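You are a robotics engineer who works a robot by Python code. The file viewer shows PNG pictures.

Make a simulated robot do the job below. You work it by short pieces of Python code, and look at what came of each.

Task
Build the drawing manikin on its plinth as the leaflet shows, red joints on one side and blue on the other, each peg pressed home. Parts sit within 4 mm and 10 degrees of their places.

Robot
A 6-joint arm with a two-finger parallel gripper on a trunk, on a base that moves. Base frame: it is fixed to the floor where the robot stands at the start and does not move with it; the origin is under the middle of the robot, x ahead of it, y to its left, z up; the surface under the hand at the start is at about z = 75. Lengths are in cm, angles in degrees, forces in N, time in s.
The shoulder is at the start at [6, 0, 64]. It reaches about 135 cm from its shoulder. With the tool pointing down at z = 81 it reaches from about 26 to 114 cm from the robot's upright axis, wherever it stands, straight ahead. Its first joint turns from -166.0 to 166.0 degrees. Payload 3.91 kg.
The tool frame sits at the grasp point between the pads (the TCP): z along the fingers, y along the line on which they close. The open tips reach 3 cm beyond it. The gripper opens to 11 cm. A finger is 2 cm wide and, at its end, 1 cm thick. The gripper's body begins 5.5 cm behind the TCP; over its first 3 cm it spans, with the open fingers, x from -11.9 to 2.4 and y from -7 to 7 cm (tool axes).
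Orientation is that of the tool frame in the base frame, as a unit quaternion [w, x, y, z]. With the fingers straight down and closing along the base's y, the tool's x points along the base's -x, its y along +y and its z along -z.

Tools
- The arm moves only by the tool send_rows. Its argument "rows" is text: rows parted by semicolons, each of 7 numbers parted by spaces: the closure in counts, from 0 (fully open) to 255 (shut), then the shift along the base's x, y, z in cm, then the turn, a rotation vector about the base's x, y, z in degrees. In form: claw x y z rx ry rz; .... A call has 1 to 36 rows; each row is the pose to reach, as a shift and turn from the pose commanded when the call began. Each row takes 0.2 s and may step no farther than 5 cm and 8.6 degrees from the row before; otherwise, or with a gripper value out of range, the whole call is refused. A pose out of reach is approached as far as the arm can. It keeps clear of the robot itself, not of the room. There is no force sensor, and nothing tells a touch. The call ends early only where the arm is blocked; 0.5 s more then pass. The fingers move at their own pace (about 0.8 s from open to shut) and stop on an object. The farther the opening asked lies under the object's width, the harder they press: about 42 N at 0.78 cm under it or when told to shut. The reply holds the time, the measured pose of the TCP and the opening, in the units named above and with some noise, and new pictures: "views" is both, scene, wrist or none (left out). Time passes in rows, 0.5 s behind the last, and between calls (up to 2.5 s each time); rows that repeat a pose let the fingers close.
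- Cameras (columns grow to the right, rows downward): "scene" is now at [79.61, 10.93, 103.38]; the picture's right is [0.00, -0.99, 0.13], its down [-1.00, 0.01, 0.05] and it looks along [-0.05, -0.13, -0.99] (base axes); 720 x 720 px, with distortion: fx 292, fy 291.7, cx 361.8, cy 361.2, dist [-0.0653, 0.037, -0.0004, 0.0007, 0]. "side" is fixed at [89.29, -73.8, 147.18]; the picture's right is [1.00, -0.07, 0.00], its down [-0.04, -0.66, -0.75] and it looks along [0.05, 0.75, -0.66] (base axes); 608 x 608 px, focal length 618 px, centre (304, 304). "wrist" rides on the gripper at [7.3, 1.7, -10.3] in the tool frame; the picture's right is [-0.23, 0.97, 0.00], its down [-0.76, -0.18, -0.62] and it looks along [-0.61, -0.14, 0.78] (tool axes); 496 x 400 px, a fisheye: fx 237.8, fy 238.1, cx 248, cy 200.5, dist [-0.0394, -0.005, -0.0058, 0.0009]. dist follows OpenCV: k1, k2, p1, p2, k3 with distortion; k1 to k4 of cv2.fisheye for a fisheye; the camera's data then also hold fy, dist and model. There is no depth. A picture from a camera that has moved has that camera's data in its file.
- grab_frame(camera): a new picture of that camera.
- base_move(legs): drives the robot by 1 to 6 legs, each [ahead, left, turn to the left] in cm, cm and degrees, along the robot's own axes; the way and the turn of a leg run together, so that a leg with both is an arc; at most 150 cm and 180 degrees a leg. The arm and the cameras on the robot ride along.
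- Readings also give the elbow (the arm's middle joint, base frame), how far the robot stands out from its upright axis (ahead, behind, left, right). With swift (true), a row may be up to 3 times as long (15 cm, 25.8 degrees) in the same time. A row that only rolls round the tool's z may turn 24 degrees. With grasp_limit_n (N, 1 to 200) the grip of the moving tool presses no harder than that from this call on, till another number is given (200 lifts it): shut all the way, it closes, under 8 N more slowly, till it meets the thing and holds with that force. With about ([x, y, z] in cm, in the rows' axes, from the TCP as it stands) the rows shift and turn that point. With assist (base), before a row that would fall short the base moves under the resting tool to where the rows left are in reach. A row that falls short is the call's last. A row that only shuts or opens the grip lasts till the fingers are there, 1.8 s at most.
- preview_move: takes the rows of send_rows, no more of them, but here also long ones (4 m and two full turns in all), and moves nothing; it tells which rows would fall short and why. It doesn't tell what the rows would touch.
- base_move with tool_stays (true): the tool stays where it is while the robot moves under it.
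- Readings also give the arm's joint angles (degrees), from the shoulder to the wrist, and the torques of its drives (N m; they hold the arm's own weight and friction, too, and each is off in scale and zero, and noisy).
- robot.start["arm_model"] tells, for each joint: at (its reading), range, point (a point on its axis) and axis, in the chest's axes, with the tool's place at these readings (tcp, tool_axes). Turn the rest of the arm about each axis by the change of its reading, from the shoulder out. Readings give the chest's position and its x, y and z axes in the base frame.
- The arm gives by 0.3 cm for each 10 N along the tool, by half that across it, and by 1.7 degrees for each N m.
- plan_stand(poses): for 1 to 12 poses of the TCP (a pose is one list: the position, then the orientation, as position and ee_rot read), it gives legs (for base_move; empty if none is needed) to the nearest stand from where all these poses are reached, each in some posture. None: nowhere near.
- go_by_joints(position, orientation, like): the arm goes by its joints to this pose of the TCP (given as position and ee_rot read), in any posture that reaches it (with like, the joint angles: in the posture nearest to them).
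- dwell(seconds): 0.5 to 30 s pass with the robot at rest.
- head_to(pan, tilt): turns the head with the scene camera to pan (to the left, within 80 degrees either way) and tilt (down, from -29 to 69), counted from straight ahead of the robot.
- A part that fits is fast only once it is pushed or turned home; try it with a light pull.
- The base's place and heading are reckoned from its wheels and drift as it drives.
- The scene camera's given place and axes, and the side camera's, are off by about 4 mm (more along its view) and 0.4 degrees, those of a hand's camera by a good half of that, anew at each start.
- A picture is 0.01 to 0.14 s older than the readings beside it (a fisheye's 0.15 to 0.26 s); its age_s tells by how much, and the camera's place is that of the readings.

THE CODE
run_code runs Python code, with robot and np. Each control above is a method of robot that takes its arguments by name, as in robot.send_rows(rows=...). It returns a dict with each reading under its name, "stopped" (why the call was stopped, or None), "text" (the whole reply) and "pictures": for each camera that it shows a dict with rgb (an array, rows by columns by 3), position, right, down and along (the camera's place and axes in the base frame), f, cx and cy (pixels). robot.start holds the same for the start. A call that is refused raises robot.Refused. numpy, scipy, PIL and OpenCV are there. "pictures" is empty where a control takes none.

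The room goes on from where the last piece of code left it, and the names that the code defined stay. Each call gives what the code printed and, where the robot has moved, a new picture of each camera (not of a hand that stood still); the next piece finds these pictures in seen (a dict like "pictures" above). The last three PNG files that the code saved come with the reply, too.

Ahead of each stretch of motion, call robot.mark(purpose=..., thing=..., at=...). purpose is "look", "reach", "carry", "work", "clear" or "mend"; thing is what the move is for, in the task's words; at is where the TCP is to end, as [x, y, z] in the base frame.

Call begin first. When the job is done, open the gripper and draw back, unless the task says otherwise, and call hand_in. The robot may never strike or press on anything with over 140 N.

Request:
begin()

```text
The code runs in /workdir/runs/start0.
clock: 0.0
position: [68.97, 12.1, 99.5]
ee_rot: [0.0, 0.0, 1.0, 0.0]
opening: 10.97
joint angles: [-10.9, 4.2, 0.0, 93.2, 0.0, 82.5, 10.9]
joint torques: [-0.89, -28.63, -0.12, -20.93, -0.09, -0.21, 0.43]
elbow: [14.72, 1.52, 122.73]
robot x, y, heading: [0.13, -0.14, 0.1]
stands out: [81.4, 30.5, 30.5, 30.5]
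chest position: [6.21, 0.01, 63.98]
chest axes: [[1.0, 0.0, -0.0034], [0.0, 1.0, -0.0005], [0.0034, 0.0005, 1.0]]
head pan, tilt: [-7.3, 2.9]
at 0 s; pictures: scene, wrist, side
```

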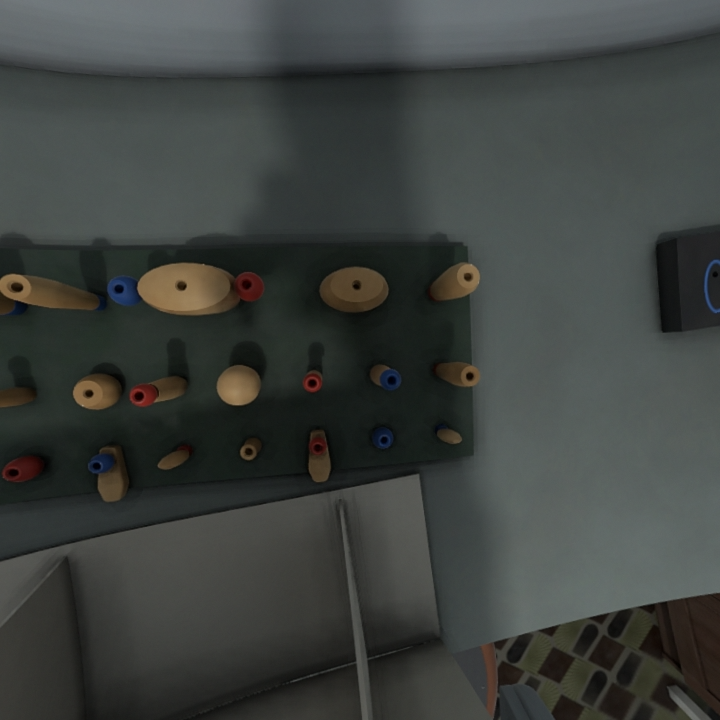

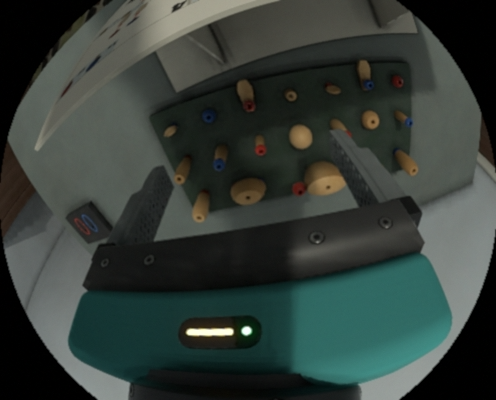

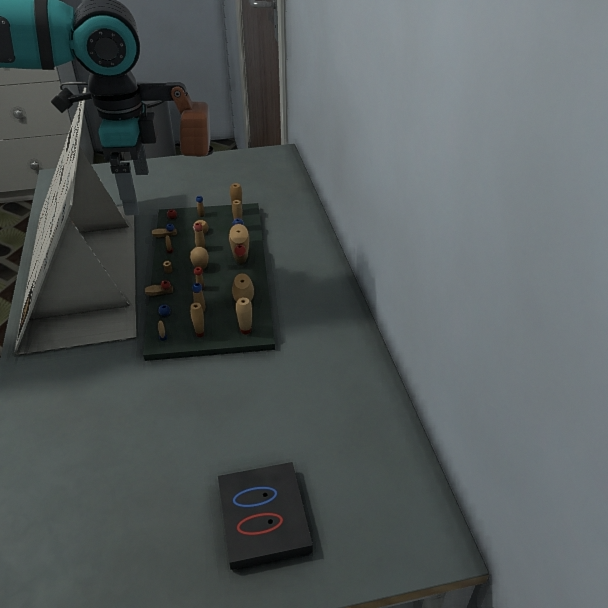

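```python
import json
for k,v in robot.start.items():
    if k=='pictures':
        for c,p in v.items():
            print(c,{kk:(vv if kk!='rgb' else vv.shape) for kk,vv in p.items()})
    else: print(k,v)
print([m for m in dir(robot) if not m.startswith('_')])
from PIL import Image
P=robot.start['pictures']
Image.fromarray(P['scene']['rgb']).crop((0,220,500,520)).resize((1500,900),Image.LANCZOS).save('a.png')
Image.fromarray(P['side']['rgb']).crop((0,80,320,380)).resize((1280,1200),Image.LANCZOS).save('b.png')
Image.fromarray(P['wrist']['rgb']).resize((1488,1200),Image.LANCZOS).save('c.png')
```

```text
stopped None
text clock: 0.0
position: [68.97, 12.1, 99.5]
ee_rot: [0.0, 0.0, 1.0, 0.0]
opening: 10.97
joint angles: [-10.9, 4.2, 0.0, 93.2, 0.0, 82.5, 10.9]
joint torques: [-0.89, -28.63, -0.12, -20.93, -0.09, -0.21, 0.43]
elbow: [14.72, 1.52, 122.73]
robot x, y, heading: [0.13, -0.14, 0.1]
stands out: [81.4, 30.5, 30.5, 30.5]
chest position: [6.21, 0.01, 63.98]
chest axes: [[1.0, 0.0, -0.0034], [0.0, 1.0, -0.0005], [0.0034, 0.0005, 1.0]]
head pan, tilt: [-7.3, 2.9]
clock 0.0
position [68.97, 12.1, 99.5]
ee_rot [0.0, 0.0, 1.0, 0.0]
opening 10.97
joint angles [-10.9, 4.2, 0.0, 93.2, 0.0, 82.5, 10.9]
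joint torques [-0.89, -28.63, -0.12, -20.93, -0.09, -0.21, 0.43]
elbow [14.72, 1.52, 122.73]
robot x, y, heading [0.13, -0.14, 0.1]
stands out [81.4, 30.5, 30.5, 30.5]
chest position [6.21, 0.01, 63.98]
chest axes [[1.0, 0.0, -0.0034], [0.0, 1.0, -0.0005], [0.0034, 0.0005, 1.0]]
head pan, tilt [-7.3, 2.9]
scene {'position': array([ 79.61,  10.93, 103.38]), 'right': array([ 3.000e-04, -9.918e-01,  1.275e-01]), 'down': array([-0.9986,  0.0064,  0.0517]), 'along': array([-0.0521, -0.1274, -0.9905]), 'f': 292.0, 'cx': 361.8, 'cy': 361.2, 'fy': 291.7, 'dist': array([-0.0653,  0.037 , -0.0004,  0.0007,  0.    ]), 'model': 'radial', 'age_s': 0.028, 'rgb': (720, 720, 3)}
wrist {'position': array([ 61.7 ,  13.74, 109.84]), 'right': array([ 2.270e-01,  9.739e-01, -1.000e-04]), 'down': array([ 0.7621, -0.1775,  0.6226]), 'along': array([ 0.6064, -0.1415, -0.7825]), 'f': 237.8, 'cx': 248.0, 'cy': 200.5, 'fy': 238.1, 'dist': array([-0.0394, -0.005 , -0.0058,  0.0009]), 'model': 'fisheye', 'age_s': 0.158, 'rgb': (400, 496, 3)}
side {'position': array([ 89.29, -73.8 , 147.18]), 'right': array([ 0.9977, -0.0677,  0.    ]), 'down': array([-0.0445, -0.6561, -0.7533]), 'along': array([ 0.051 ,  0.7516, -0.6576]), 'f': 618.4, 'cx': 304.0, 'cy': 304.0, 'age_s': 0.05, 'rgb': (608, 608, 3)}
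arm_model {'at': [-10.89, 4.22, 0.0, 93.15, -0.03, 82.48, 10.88], 'range': [[-164.0, 164.0], [-84.0, 118.0], [0.0, 0.0], [2.0, 147.0], [-164.0, 164.0], [-115.0, 115.0], [-172.0, 172.0]], 'point': [[-0.16, -0.02, -14.93], [-0.22, -0.03, 0.07], [1.01, 0.21, 17.81], [8.4, 1.64, 58.88], [26.03, 5.03, 61.28], [62.28, 12.0, 56.63], [62.32, 12.0, 49.63]], 'axis': [[0.0034, 0.0005, -1.0], [-0.1889, 0.982, -0.0002], [0.0, 0.0, 0.0], [-0.1889, 0.982, -0.0002], [0.9743, 0.1874, -0.125], [-0.1889, 0.982, -0.0006], [0.0059, 0.0005, -1.0]], 'slides': [False, False, False, False, False, False, False], 'tcp': [62.4, 12.01, 36.13], 'tool_axes': [[-1.0, -0.0002, -0.0059], [-0.0002, 1.0, 0.0005], [0.0059, 0.0005, -1.0]]}
['Refused', 'start']
at 0 s; pictures: a.png, b.png, c.png
```

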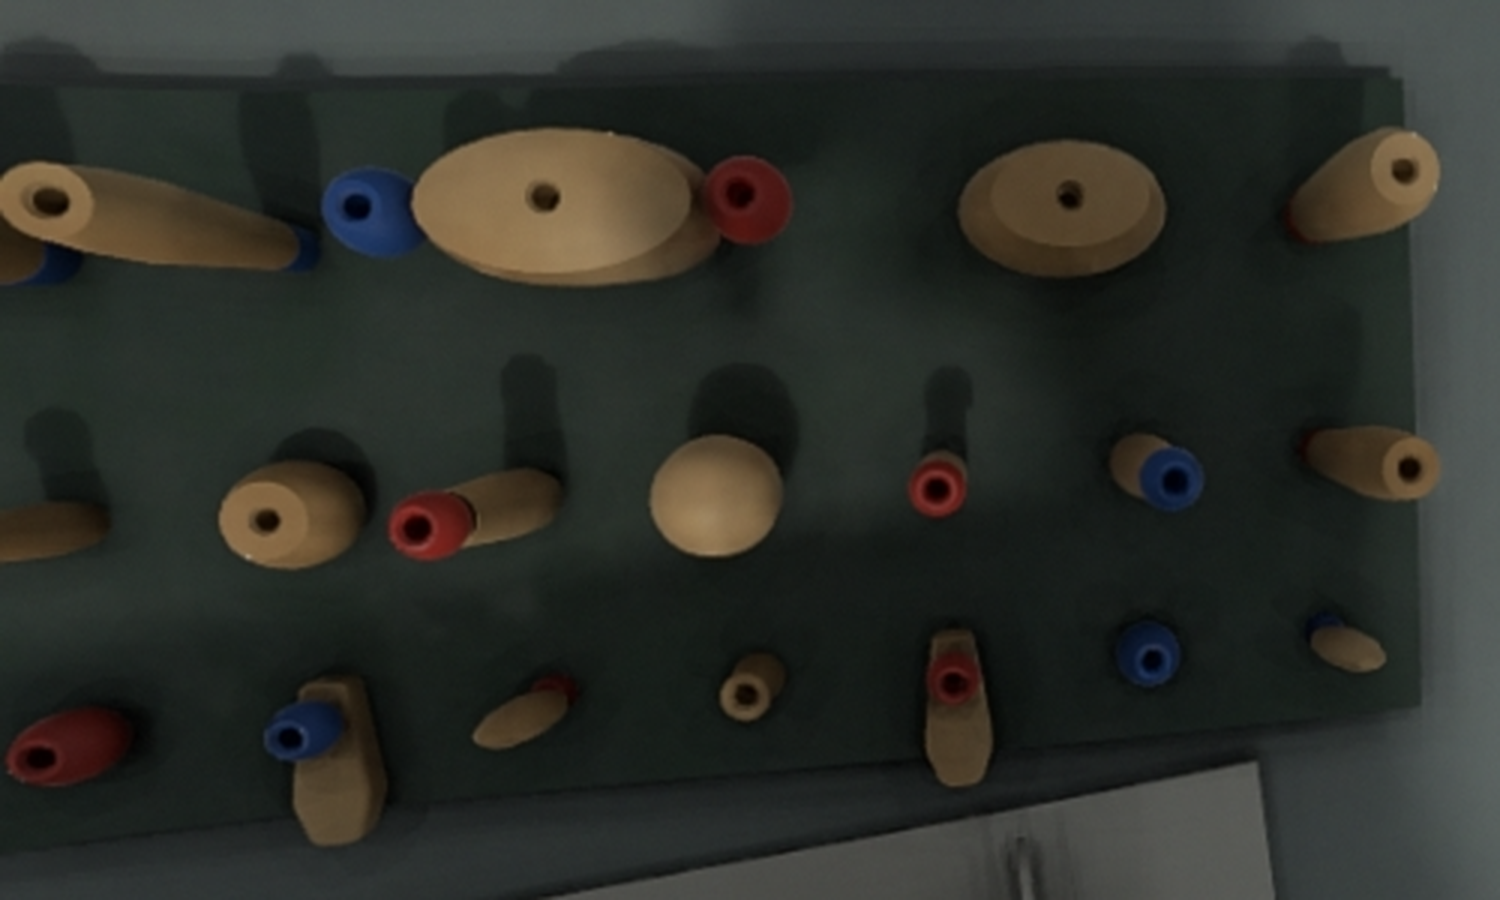

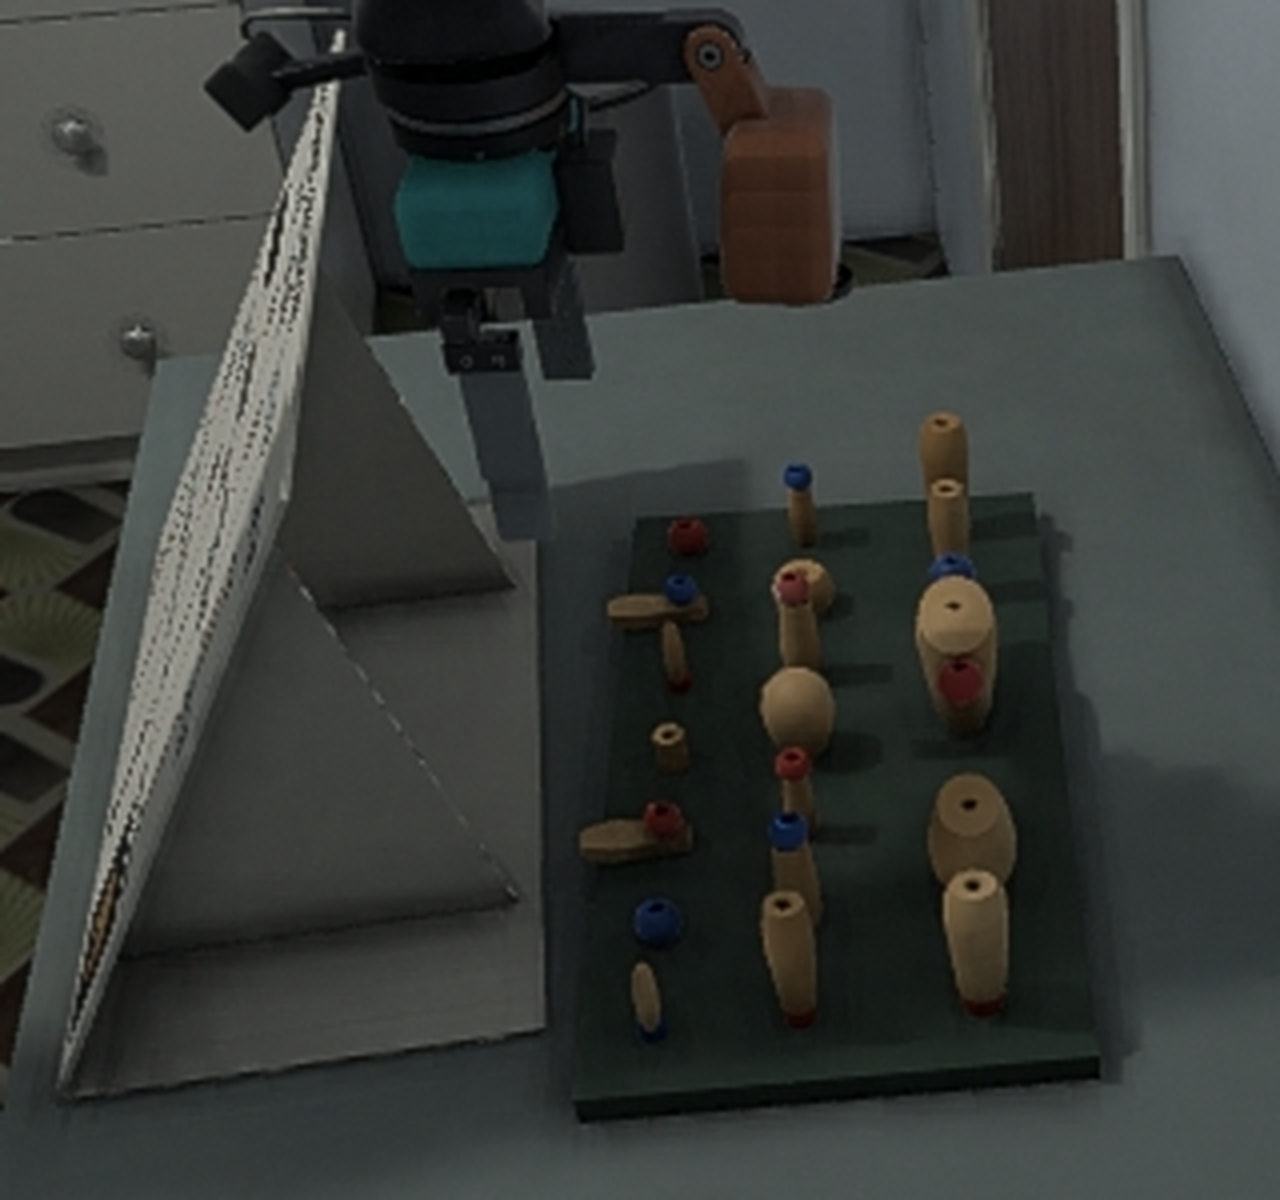

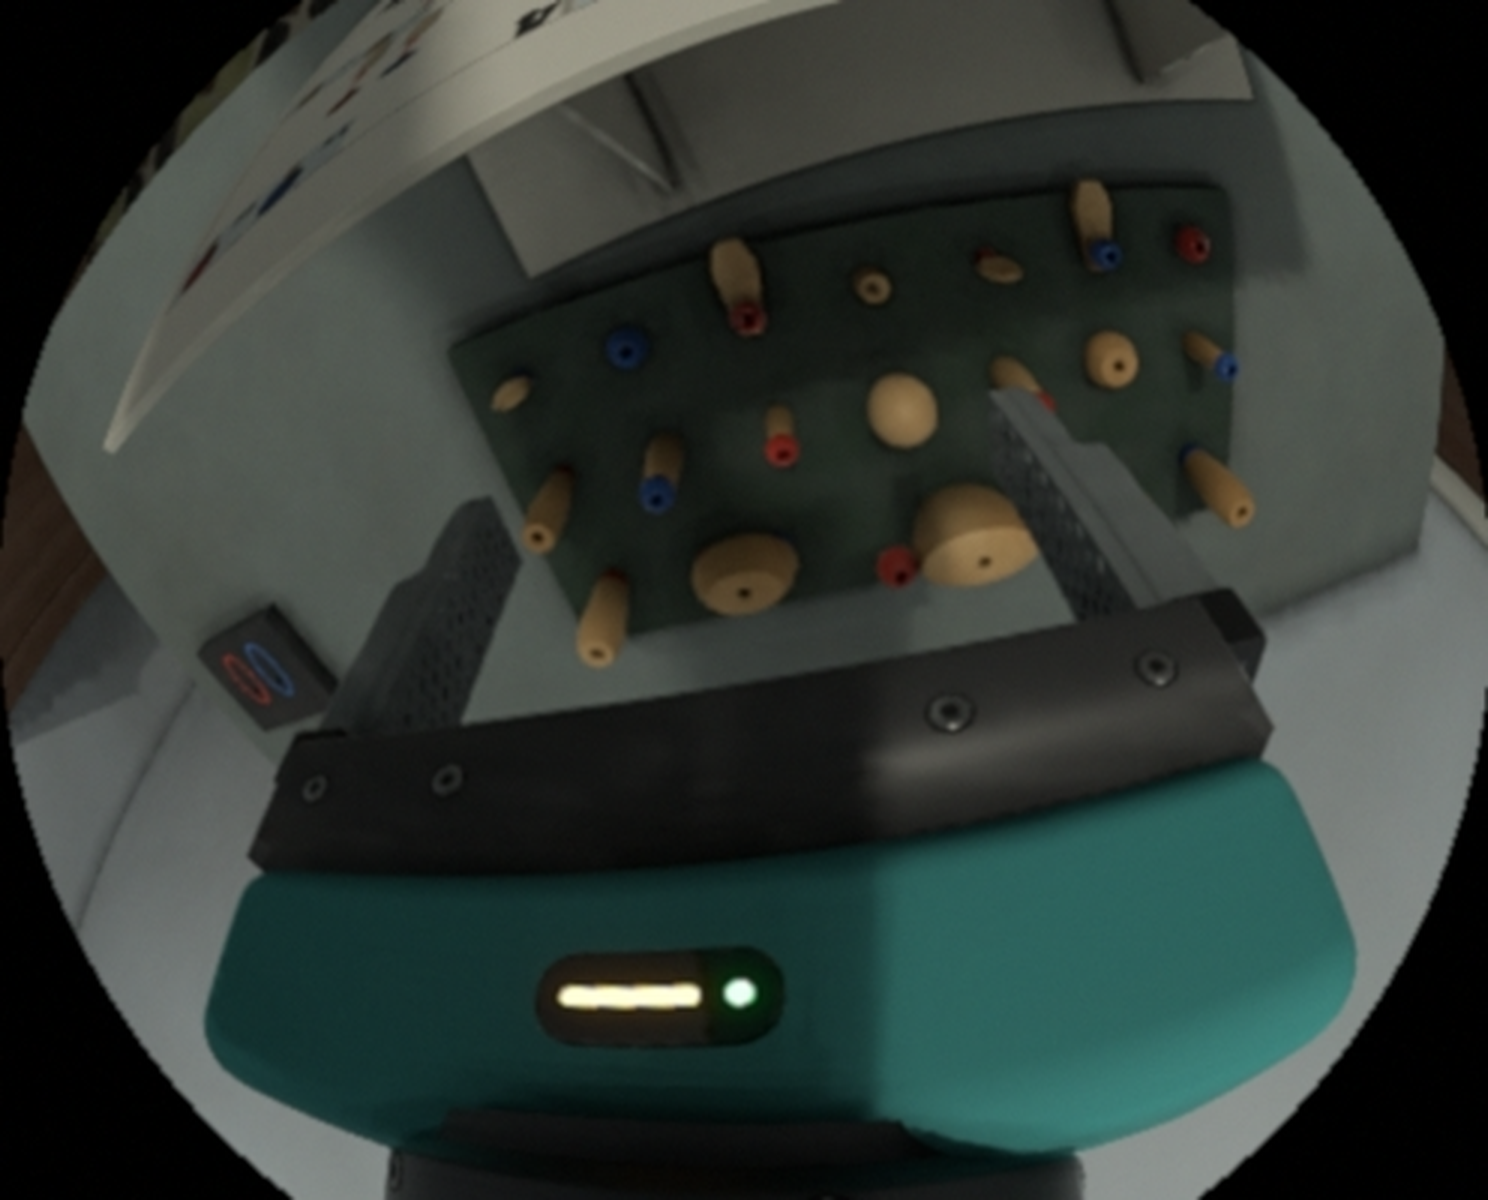

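```python
import cv2, pickle
from scipy.spatial.transform import Rotation as Rot
from scipy.optimize import least_squares
np.set_printoptions(precision=3,suppress=True,linewidth=160)
def camR(p):
    R=np.array([p['right'],p['down'],p['along']],float).T
    U,_,Vt=np.linalg.svd(R); return U@Vt
def Kof(p): return np.array([[p['f'],0,p['cx']],[0,p.get('fy',p['f']),p['cy']],[0,0,1.]])
def projc(p,Xc):
    Xc=np.atleast_2d(Xc); K=Kof(p); m=p.get('model')
    if m=='fisheye':
        r=np.hypot(Xc[:,0],Xc[:,1]); th=np.arctan2(r,Xc[:,2]); k=p['dist']
        td=th*(1+k[0]*th**2+k[1]*th**4+k[2]*th**6+k[3]*th**8); s=td/np.maximum(r,1e-9)
        x=Xc[:,0]*s; y=Xc[:,1]*s
    else:
        x=Xc[:,0]/Xc[:,2]; y=Xc[:,1]/Xc[:,2]
        if m=='radial':
            k1,k2,p1,p2,k3=p['dist']; r2=x*x+y*y; c=1+k1*r2+k2*r2**2+k3*r2**3
            x,y=x*c+2*p1*x*y+p2*(r2+2*x*x), y*c+p1*(r2+2*y*y)+2*p2*x*y
    return np.c_[K[0,0]*x+K[0,2],K[1,1]*y+K[1,2]]
def proj(p,X):
    X=np.atleast_2d(np.array(X,float)); return projc(p,(X-p['position'])@camR(p))
def rayc(p,uv):
    uv=np.atleast_2d(np.array(uv,float)); K=Kof(p); m=p.get('model')
    if m=='fisheye':
        x=(uv[:,0]-K[0,2])/K[0,0]; y=(uv[:,1]-K[1,2])/K[1,1]; td=np.hypot(x,y); th=td.copy(); k=p['dist']
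        for i in range(30): th=td/(1+k[0]*th**2+k[1]*th**4+k[2]*th**6+k[3]*th**8)
        s=np.sin(th)/np.maximum(td,1e-9); d=np.c_[x*s,y*s,np.cos(th)]
    elif m=='radial':
        n=cv2.undistortPointsIter(uv.reshape(-1,1,2),K,np.array(p['dist']),None,None,(3,100,1e-10)).reshape(-1,2); d=np.c_[n,np.ones(len(n))]
    else: d=np.c_[(uv[:,0]-K[0,2])/K[0,0],(uv[:,1]-K[1,2])/K[1,1],np.ones(len(uv))]
    return d/np.linalg.norm(d,axis=1)[:,None]
def ray(p,uv): return rayc(p,uv)@camR(p).T
def onz(p,uv,z):
    d=ray(p,uv); t=(z-p['position'][2])/d[:,2]; return p['position']+d*t[:,None]
def tri(obs):
    A=np.zeros((3,3)); b=np.zeros(3)
    for p,uv in obs:
        d=ray(p,uv)[0]; M=np.eye(3)-np.outer(d,d); A+=M; b+=M@p['position']
    X=np.linalg.solve(A,b); return X,[float(np.round(np.linalg.norm(proj(p,X)[0]-uv),1)) for p,uv in obs]
S,W,D=P['scene'],P['wrist'],P['side']
def a_(u,v): return (u/3-0.33,220+v/3-0.33)
def b_(u,v): return (u/4-0.375,80+v/4-0.375)
def c_(u,v): return (u/3-0.33,v/3-0.33)
L={'redthigh':(a_(1403,170),b_(973,885),c_(597,653)),'pelvis':(a_(1070,195),b_(968,804),c_(744,592)),'chest':(a_(543,197),b_(953,605),c_(985,562)),
'redsh':(a_(740,193),b_(961,667),c_(901,575)),'redshin':(a_(1409,468),b_(782,904),c_(537,537)),'blueup':(a_(1176,481),b_(787,821),c_(656,499)),'redfore':(a_(937,488),b_(792,755),c_(783,453)),
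'neck':(a_(745,695),b_(667,734),c_(871,287)),'redfoot':(a_(954,681),b_(661,808),c_(748,319)),'bluehip':(a_(1152,660),b_(656,908),c_(626,351)),'bluefoot':(a_(290,738),b_(680,581),c_(1110,256)),'redhip':(a_(39,759),b_(686,524),c_(1199,245))}
for k,(a,b,c) in L.items(): print(k,*tri([(S,a),(D,b),(W,c)]))
print('tray corner',*tri([(S,a_(1420,705)),(D,b_(575,1102)),(W,c_(449,350))]))
print('stand corner',*tri([(S,a_(1257,762)),(D,b_(545,1026)),(W,c_(530,277))]))
print('leaf top corner',*tri([(D,b_(285,497)),(W,c_(110,448))]))
print('leaf bottom',onz(D,b_(62,1095),75), onz(D,b_(535,500),75))
print('plinth',onz(D,[(218,476),(293,463),(312,545),(230,561),(265,494),(270,521)],77))
print('table',onz(D,[(488,575),(295,144),(40,170),(0,358)],75))
d=ray(D,b_(340,32))[0]
for y in (30,35,40,45): print(D['position']+d*(y-D['position'][1])/d[1])
```

```text
redthigh [84.521  0.608 83.029] [3.3, 1.6, 2.6]
pelvis [84.125  8.571 80.699] [3.5, 1.6, 2.7]
chest [83.52  20.823 82.485] [4.7, 1.7, 2.3]
redsh [83.812 16.587 82.016] [3.9, 2.0, 2.6]
redshin [77.089  0.228 82.812] [4.2, 1.3, 2.8]
blueup [76.833  6.129 82.204] [4.0, 1.4, 2.6]
redfore [76.542 12.093 80.959] [4.8, 1.7, 2.9]
neck [70.264 17.671 78.183] [4.5, 1.6, 2.3]
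redfoot [70.611 11.81  78.57 ] [4.9, 1.6, 2.6]
bluehip [70.88   5.88  78.004] [3.8, 1.3, 2.4]
bluefoot [69.755 29.602 78.553] [6.0, 1.6, 1.5]
redhip [69.396 35.665 77.93 ] [8.0, 1.8, 1.5]
tray corner [68.388 -3.631 76.331] [3.6, 1.0, 2.4]
stand corner [66.309  1.705 75.453] [3.4, 1.3, 2.4]
leaf top corner [ 62.068   1.658 101.432] [0.5, 0.9]
leaf bottom [[47.194 -0.306 75.   ]] [[60.082 44.004 75.   ]]
plinth [[ 81.187 -26.979  77.   ]
 [ 91.088 -25.647  77.   ]
 [ 92.725 -37.277  77.   ]
 [ 83.008 -38.588  77.   ]
 [ 87.27  -30.047  77.   ]
 [ 87.808 -33.83   77.   ]]
table [[113.284 -41.359  75.   ]
 [ 96.777  70.081  75.   ]
 [ 35.96   60.91   75.   ]
 [ 45.054  -1.203  75.   ]]
[ 59.617  30.    106.49 ]
[ 58.187  35.    104.53 ]
[ 56.758  40.    102.57 ]
[ 55.329  45.    100.61 ]
at 0 s; pictures: none, as the robot has not moved
```

```python
r=robot.grab_frame(camera='scene')
print(r.keys()); print(r['text'])
def grab(cam,n=4):
    ps=[robot.grab_frame(camera=cam)['pictures'][cam] for i in range(n)]
    p=dict(ps[-1]); p['rgb']=np.mean([q['rgb'].astype(float) for q in ps],0)
    for k in ('position','right','down','along'): p[k]=np.mean([q[k] for q in ps],0)
    p['sd']=np.std([q['position'] for q in ps],0); p['n']=n
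    p['noise']=np.std([q['rgb'].astype(float) for q in ps],0).mean()
    return p
V={}
V['s0']=grab('scene',6); V['w0']=grab('wrist',6); V['d0']=grab('side',6)
for k in V: print(k,V[k]['position'],V[k]['sd'],V[k]['along'],V[k]['noise'])
def show(p,name,box=None,z=2,gamma=0.7,pts=None,grid=0):
    im=p['rgb'] if isinstance(p,dict) else p
    H,Wd=im.shape[:2]
    x0,y0,x1,y1=box if box is not None else (0,0,Wd,H)
    x0,y0,x1,y1=[int(round(t)) for t in (x0,y0,x1,y1)]
    M=np.array([[1/z,0,x0-0.5+0.5/z],[0,1/z,y0-0.5+0.5/z]])
    o=cv2.warpAffine(im.astype(np.float32),M,(int((x1-x0)*z),int((y1-y0)*z)),flags=cv2.INTER_CUBIC|cv2.WARP_INVERSE_MAP)
    o=(255*(np.clip(o,0,255)/255)**gamma).astype(np.uint8).copy()
    f=lambda u,v:(int(round((u-x0+0.5)*z-0.5)),int(round((v-y0+0.5)*z-0.5)))
    if grid:
        for u in range((x0//grid+1)*grid,x1,grid):
            cv2.line(o,(f(u,0)[0],0),(f(u,0)[0],8),(255,255,0),1); cv2.putText(o,str(u),(f(u,0)[0]-12,20),0,0.4,(255,255,0),1)
        for v in range((y0//grid+1)*grid,y1,grid):
            cv2.line(o,(0,f(0,v)[1]),(8,f(0,v)[1]),(255,255,0),1); cv2.putText(o,str(v),(10,f(0,v)[1]+4),0,0.4,(255,255,0),1)
    if pts is not None:
        for u,v in np.array(pts).reshape(-1,2):
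            if np.isfinite(u) and abs(u)<1e4 and abs(v)<1e4: cv2.circle(o,f(u,v),1,(0,255,0),-1)
    if name: Image.fromarray(o).save(name)
    return o
show(V['d0'],'a.png',(0,0,240,240),5,grid=20)
show(V['s0'],'b.png',(360,440,720,720),3,0.55,grid=40)
show(V['d0'],'c.png',(200,440,340,590),7,grid=20)
```

```text
dict_keys(['stopped', 'text', 'taken', 'pictures'])
taken
s0 [ 79.61  10.93 103.38] [0. 0. 0.] [-0.052 -0.127 -0.991] 0.6649457601684244
w0 [ 61.7   13.74 109.84] [0. 0. 0.] [ 0.606 -0.141 -0.782] 3.313879707091601
d0 [ 89.29 -73.8  147.18] [0. 0. 0.] [ 0.051  0.752 -0.658] 0.6630884675970797
at 0 s; pictures: a.png, b.png, c.png
```

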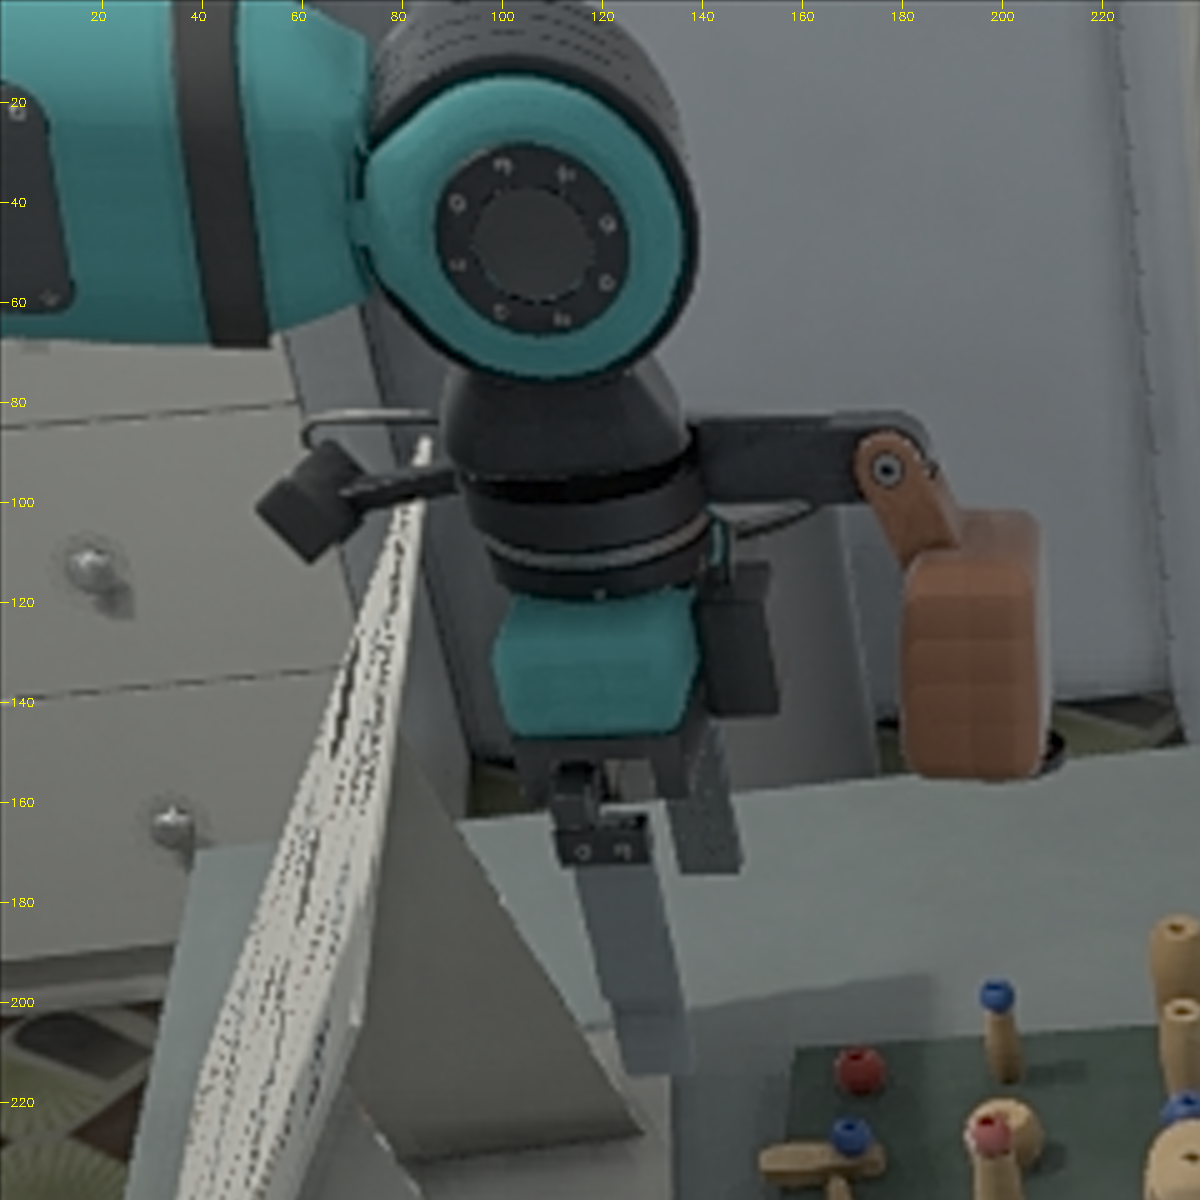

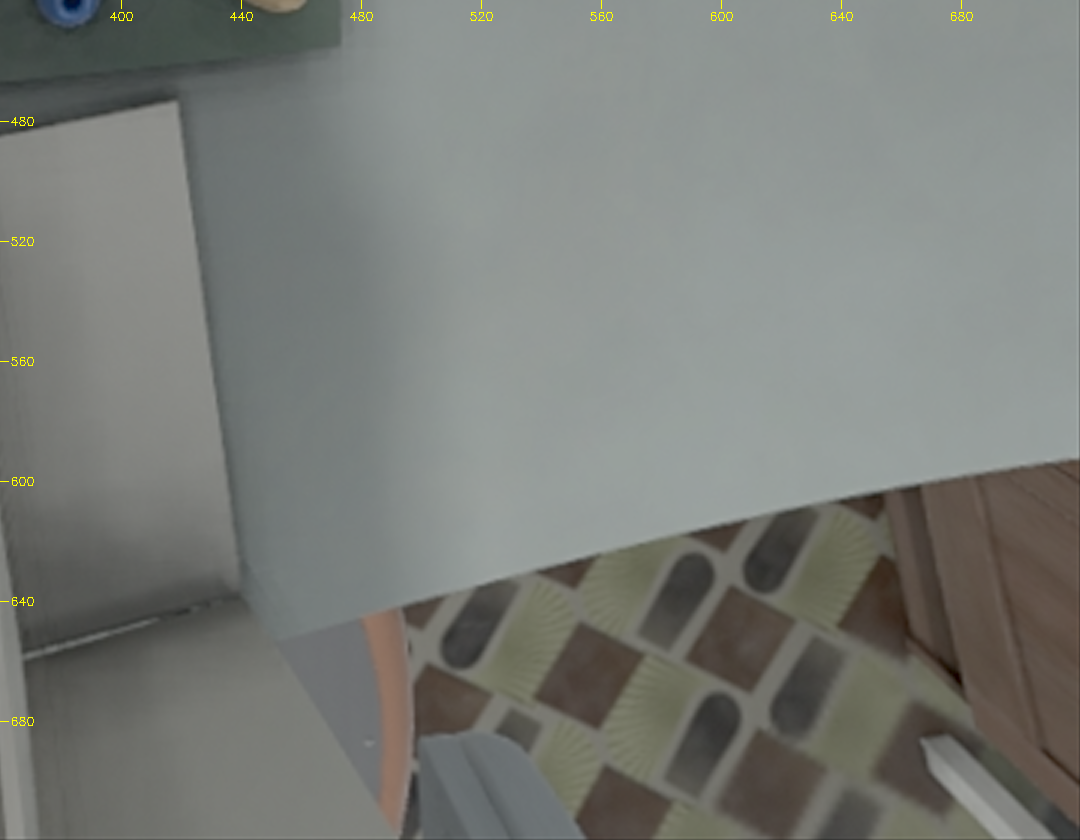

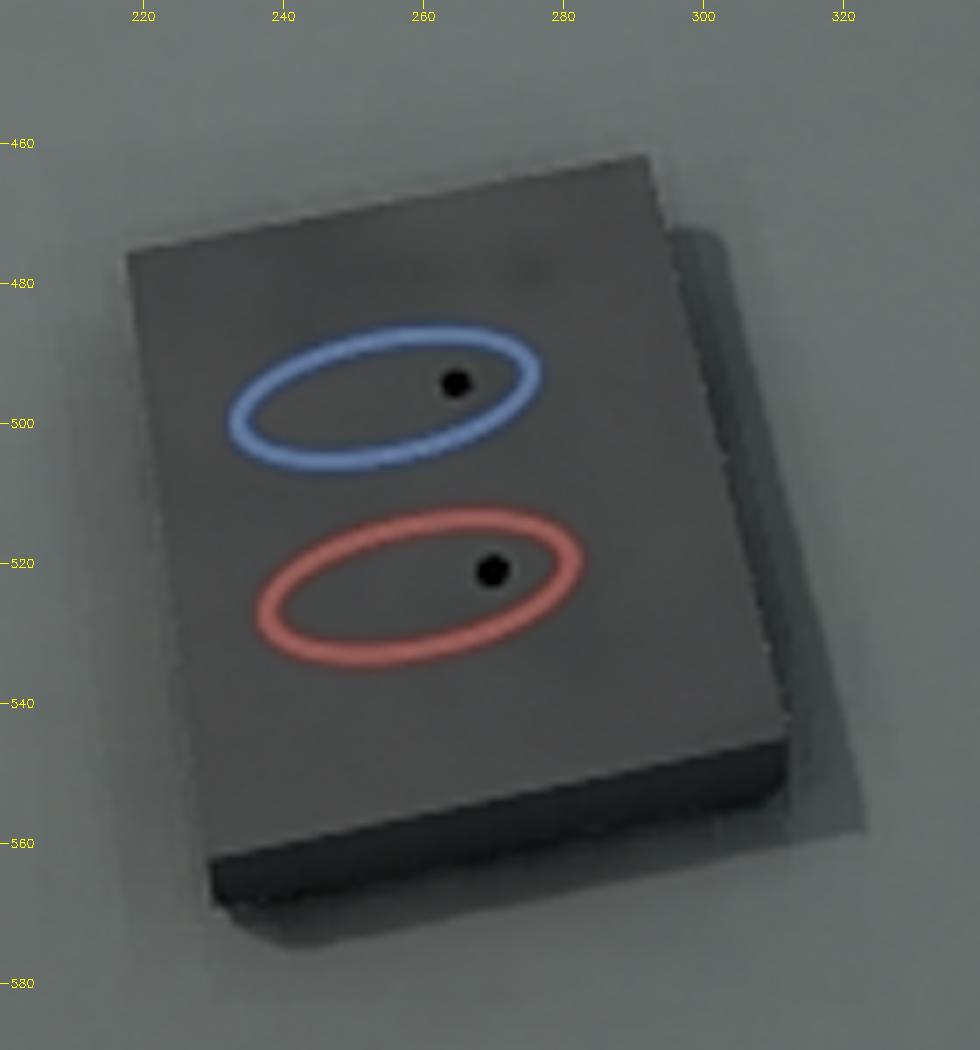

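```python
AM=robot.start['arm_model']
_pt=np.array(AM['point']);_ax=np.array(AM['axis'],float);_at=np.array(AM['at'])
for i in range(7):
    n=np.linalg.norm(_ax[i]); 
    if n>0:_ax[i]/=n
def orth(R):
    U,_,Vt=np.linalg.svd(R); return U@Vt
_tR=orth(np.array(AM['tool_axes']).T); _tcp=np.array(AM['tcp'])
def fk(q,chest):
    cp,cR=chest; R=np.eye(3); t=np.zeros(3); T=[]
    for i in range(7):
        Ri=Rot.from_rotvec(_ax[i]*np.radians(q[i]-_at[i])).as_matrix(); ti=_pt[i]-Ri@_pt[i]
        t=R@ti+t; R=R@Ri; T.append((cR@R,cR@t+cp))
    Rl,tl=T[-1]
    return Rl@_tcp+tl,Rl@_tR,T
def chest_of(r): return (np.array(r['chest position']),orth(np.array(r['chest axes']).T))
def quat2R(q): return Rot.from_quat([q[1],q[2],q[3],q[0]]).as_matrix()
def R2quat(R):
    x,y,z,w=Rot.from_matrix(R).as_quat(); return [w,x,y,z]
RD=quat2R([0,0,1,0])
def Rz(a): return Rot.from_euler('z',a,degrees=True).as_matrix()
def Ry(a): return Rot.from_euler('y',a,degrees=True).as_matrix()
def Rx(a): return Rot.from_euler('x',a,degrees=True).as_matrix()
def TR(yaw=0,lean=0):
    # yaw: azimuth of the scene-camera side; lean>0: the hand leans to the wrist-camera side
    return Rz(yaw)@Ry(-lean)@RD
print(fk(robot.start['joint angles'],chest_of(robot.start))[:2])
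CMD={'p':np.array([68.97,12.1,99.5]),'R':RD.copy(),'c':0}
LOG=[]
from scipy.interpolate import PchipInterpolator
def plan(wps,v=4.0,w=7.5,ease=True,n=None):
    # wps: list of (pos,R,claw); a flowing path through them
    Ps=[CMD['p']]+[np.array(x[0],float) for x in wps]; Rs=[CMD['R']]
    Cs=[CMD['c']]
    for x in wps:
        Rs.append(Rs[-1] if len(x)<2 or x[1] is None else x[1]); Cs.append(Cs[-1] if len(x)<3 or x[2] is None else x[2])
    rv=[Rot.from_matrix(Rs[i+1]@Rs[i].T).as_rotvec() for i in range(len(wps))]
    d=[max(np.linalg.norm(Ps[i+1]-Ps[i])/(wps[i][3] if len(wps[i])>3 else v),np.degrees(np.linalg.norm(rv[i]))/w,0.3) for i in range(len(wps))]
    s=np.r_[0,np.cumsum(d)]; f=PchipInterpolator(s,np.array(Ps)) if len(wps)>1 else (lambda u:Ps[0]+(Ps[1]-Ps[0])*u/s[-1])
    N=n or max(1,int(np.ceil(s[-1]))+(1 if ease and s[-1]>1 else 0))
    while True:
        sp=np.ones(N)
        if ease and N>2: sp[0]=0.55; sp[-1]=0.45
        us=np.cumsum(sp)/sp.sum()*s[-1]; out=[]
        for u in us:
            i=min(np.searchsorted(s,u-1e-9)-1,len(wps)-1); i=max(i,0); a=(u-s[i])/d[i]
            out.append((np.array(f(min(u,s[-1]))),Rot.from_rotvec(rv[i]*a).as_matrix()@Rs[i],Cs[i]+(Cs[i+1]-Cs[i])*a))
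        pp=[CMD['p']]+[o[0] for o in out]; RR=[CMD['R']]+[o[1] for o in out]
        if max(np.linalg.norm(pp[i+1]-pp[i]) for i in range(N))<4.9 and max(np.degrees(Rot.from_matrix(RR[i+1]@RR[i].T).magnitude()) for i in range(N))<8.4: return out
        N+=1
def rows_of(tr):
    return '; '.join('%d %.3f %.3f %.3f %.3f %.3f %.3f'%(int(round(c)),*(p-CMD['p']),*np.degrees(Rot.from_matrix(R@CMD['R'].T).as_rotvec())) for p,R,c in tr)
def send(tr,verbose=True,**kw):
    global last
    r=robot.send_rows(rows=rows_of(tr),**kw); last=r
    CMD['p'],CMD['R'],CMD['c']=tr[-1][0].copy(),tr[-1][1].copy(),int(round(tr[-1][2]))
    LOG.append((dict(CMD),{k:v for k,v in r.items() if k!='pictures'}))
    e=np.array(r['position'])-CMD['p']; er=np.degrees(Rot.from_matrix(quat2R(r['ee_rot'])@CMD['R'].T).as_rotvec())
    if verbose: print('t',r['clock'],'pos',r['position'],'err',e,'rot err',er,'open',r['opening'],'tq',r['joint torques'],'stopped',r['stopped'])
    if r['stopped']: print(r['text']); raise RuntimeError('stopped')
    return r
tr=plan([((64,13,108),TR(0,0)),((48,15,108.5),TR(0,7)),((29,16,101),TR(0,17))])
for t in tr: print(t[0])
print(robot.preview_move(rows=rows_of(tr))['text'])
print(onz(S,[(663,655),(680,670),(719,705),(655,603)],0), onz(S,[(452,652),(719,592)],75))
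```

```text
(array([68.689, 12.052, 99.866]), array([[-1.   ,  0.   ,  0.002],
       [ 0.   ,  1.   ,  0.   ],
       [-0.002,  0.   , -1.   ]]))
[ 68.196  12.273 102.03 ]
[ 66.336  12.617 106.09 ]
[ 64.008  12.999 107.999]
[ 60.913  13.47  108.217]
[ 56.987  14.018 108.37 ]
[ 52.729  14.544 108.463]
[ 48.639  14.95  108.499]
[ 44.923  15.227 108.253]
[ 41.26   15.482 107.366]
[ 37.644  15.703 105.951]
[ 34.078  15.875 104.126]
[ 30.564  15.979 102.013]
[ 29.  16. 101.]
every row is in reach
[[ -53.125 -132.526    0.   ]
 [ -58.975 -139.194    0.   ]
 [ -71.536 -153.321    0.   ]
 [ -31.809 -130.398    0.   ]] [[ 45.598  -2.823  75.   ]
 [ 50.216 -35.64   75.   ]]
at 0 s; pictures: scene, wrist, side
```

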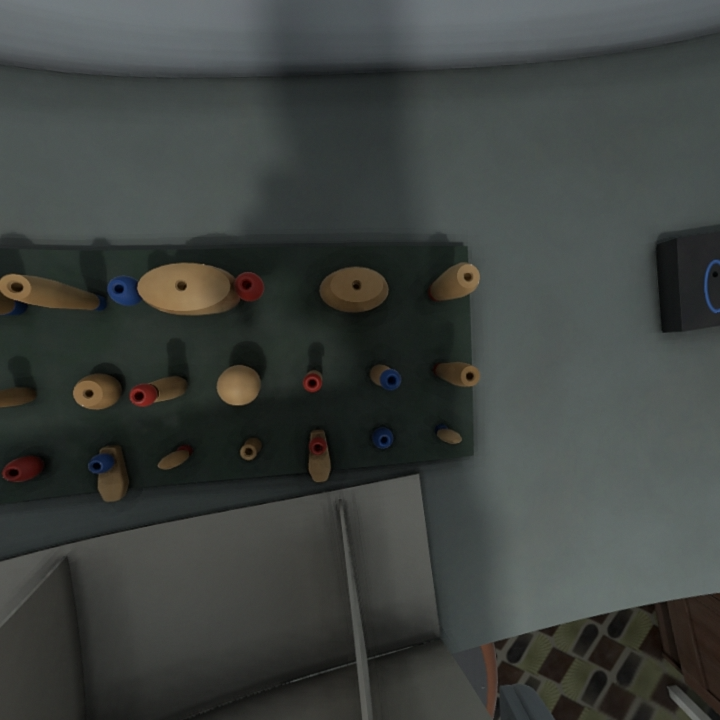

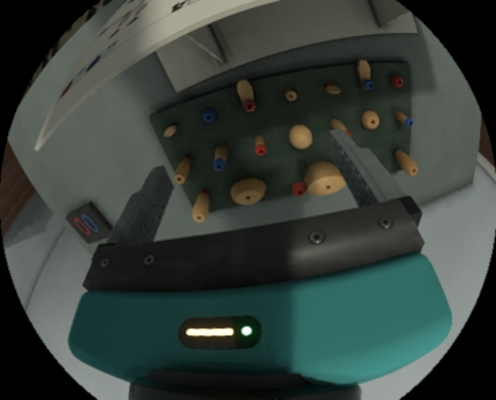

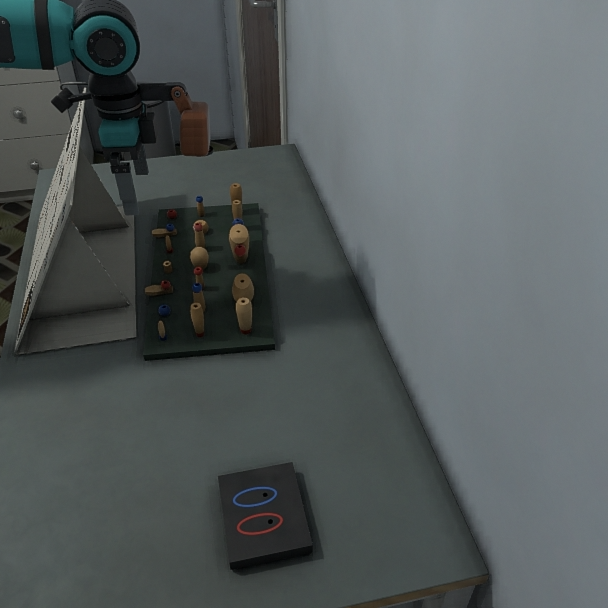

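```python
robot.mark(purpose='look',thing='leaflet',at=[29,17,101])
tr=plan([((65,13,108.5),TR(0,0)),((48,15,109),TR(0,7)),((29,17,101),TR(0,20))])
r=send(tr)
r=robot.head_to(pan=5,tilt=-29); print(r['text'])
V['s1']=grab('scene',6); V['w1']=grab('wrist',4); V['d1']=grab('side',4)
print({k:v for k,v in V['s1'].items() if k!='rgb'})
show(V['s1'],'a.png',None,2,0.8)
```

```text
t 3.9 pos [29.04, 16.91, 101.27] err [ 0.04 -0.09  0.27] rot err [-0.113 -0.036 -0.02 ] open 10.97 tq [-1.06, 13.28, -0.05, -21.36, -0.56, -0.41, 0.35] stopped None
clock: 5.2
position: [29.04, 16.91, 101.27]
ee_rot: [0.174, 0.0, 0.985, -0.001]
opening: 10.97
joint angles: [-47.1, -36.3, 0.0, 124.9, -15.0, 77.9, 48.3]
joint torques: [-0.81, 13.53, -0.29, -21.1, -0.48, -0.51, 0.39]
elbow: [-15.33, -22.92, 114.52]
robot x, y, heading: [0.13, -0.14, 0.1]
stands out: [41.6, 30.5, 30.5, 32.7]
chest position: [6.06, -0.06, 63.93]
chest axes: [[1.0, 0.0, -0.0004], [0.0, 1.0, 0.0007], [0.0004, -0.0007, 1.0]]
head pan, tilt: [5.0, -28.5]
{'position': array([ 40.93,  17.56, 112.2 ]), 'right': array([ 0.032, -0.996, -0.08 ]), 'down': array([-0.662,  0.039, -0.749]), 'along': array([ 0.749,  0.077, -0.658]), 'f': 292.0, 'cx': 361.8, 'cy': 361.2, 'fy': 291.7, 'dist': array([-0.065,  0.037, -0.   ,  0.001,  0.   ]), 'model': 'radial', 'age_s': 0.039, 'sd': array([0., 0., 0.]), 'n': 6, 'noise': np.float64(0.6653985269208333)}
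at 5 s; pictures: scene, wrist, side, a.png
```

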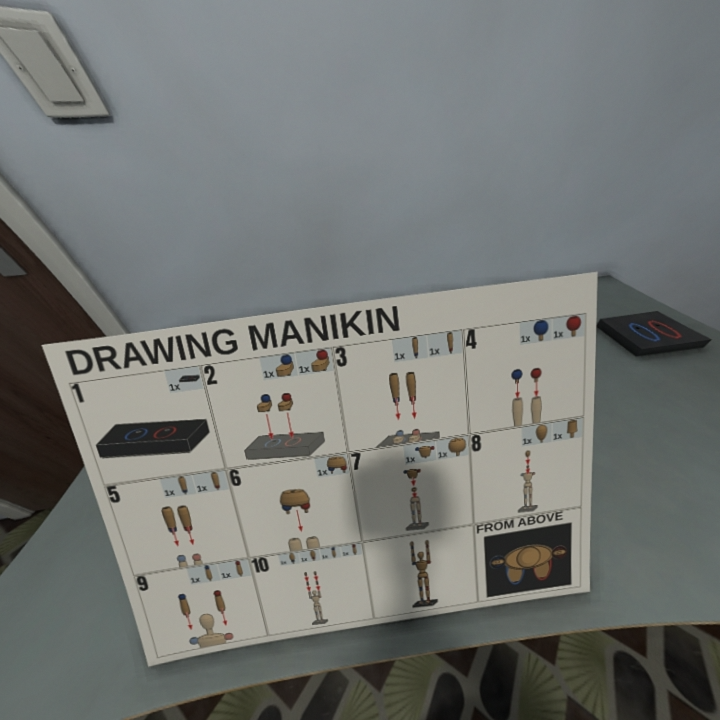

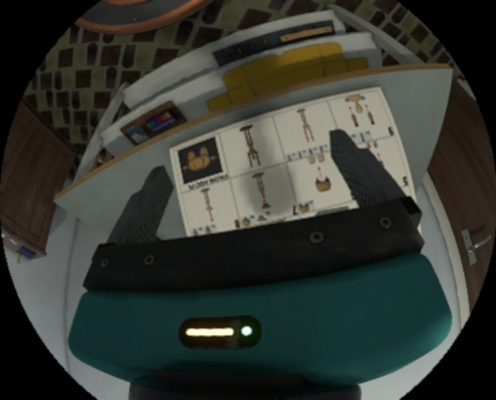

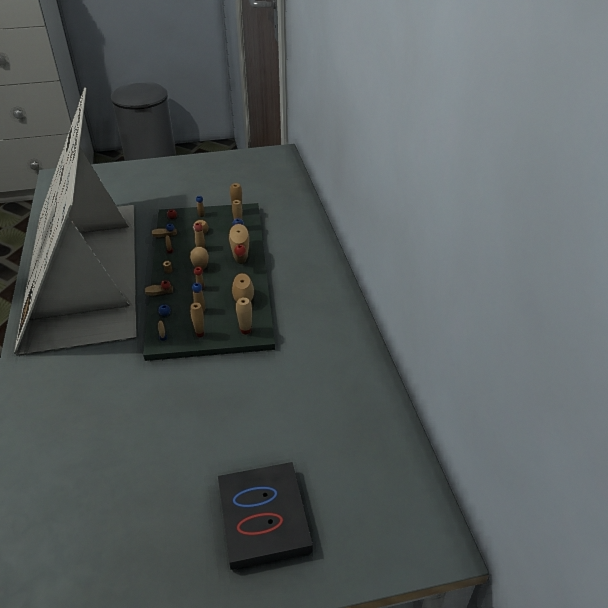

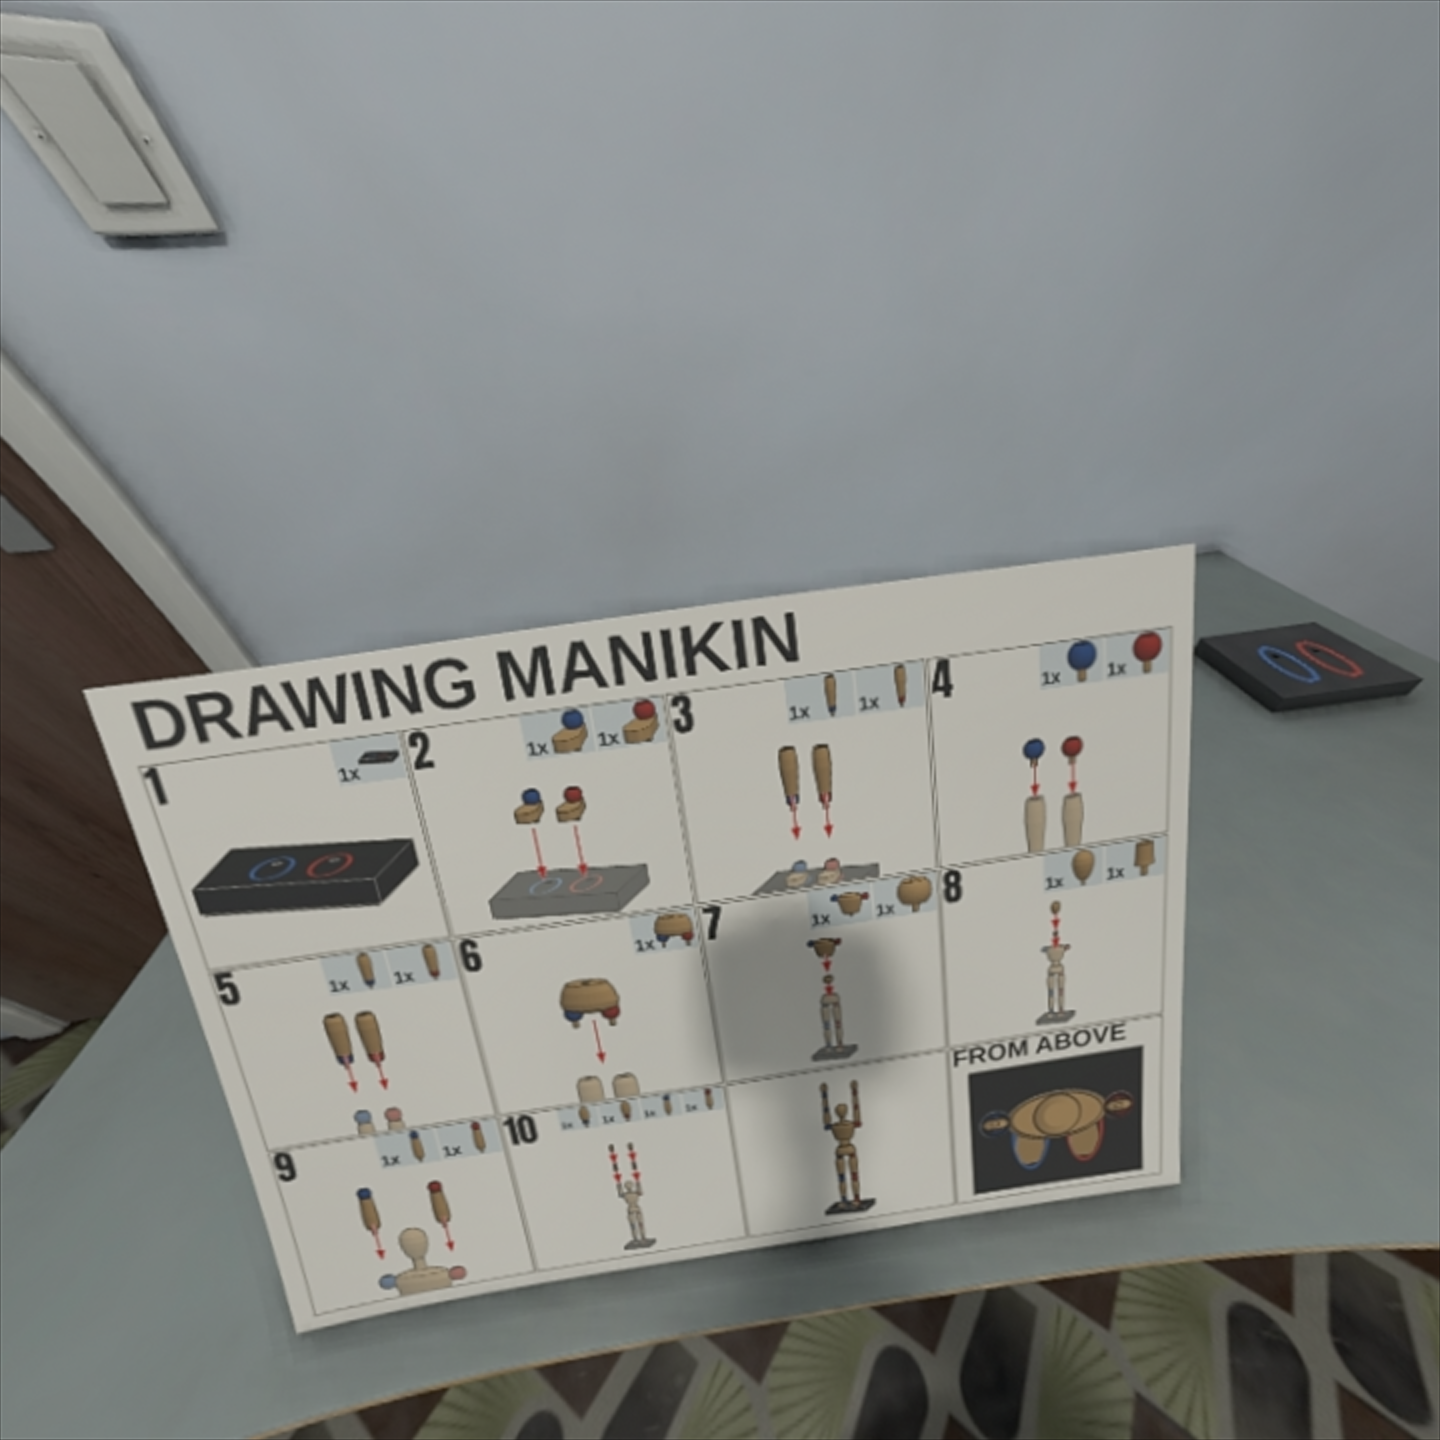

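```python
s1=V['s1']; d1=V['d1']
TRc,e=tri([(s1,(597.3,272)),(d1,(70.5,204)),(W,c_(110,448))]); print(TRc,e)
TLc,e=tri([(s1,(41.5,344.5)),(d1,(84.5,87))]); print(TLc,e)
BRc,e=tri([(s1,(590,591.5)),(d1,(15.2,353))]); print(BRc,e)
BLc=onz(s1,(148.5,666),BRc[2])[0]; print(BLc)
def rect(p,u0,u1,v0,v1,Wd):
    Hh=int(Wd*(v1-v0)*29.7/((u1-u0)*42))
    u,v=np.meshgrid(np.linspace(u0,u1,Wd),np.linspace(v0,v1,Hh)); u=u.reshape(-1,1); v=v.reshape(-1,1)
    X=(TLc*(1-u)+TRc*u)*(1-v)+(BLc*(1-u)+BRc*u)*v
    uv=proj(p,X).astype(np.float32).reshape(Hh,Wd,2)
    o=cv2.remap(p['rgb'].astype(np.float32),uv[...,0],uv[...,1],cv2.INTER_LANCZOS4)
    return (255*(np.clip(o/200,0,1))**0.8).astype(np.uint8)
Image.fromarray(rect(s1,0,1,0,1,1600)).save('a.png')
Image.fromarray(rect(s1,0.48,1,0.38,1,1500)).save('b.png')
Image.fromarray(rect(s1,0,0.52,0.38,1,1500)).save('c.png')
```

```text
[ 62.064   1.399 101.531] [4.0, 0.8, 3.7]
[ 56.188  41.904 101.738] [3.7, 1.1]
[47.591 -1.172 75.891] [2.0, 0.8]
[41.647 39.88  75.891]
at 5 s; pictures: a.png, b.png, c.png
```

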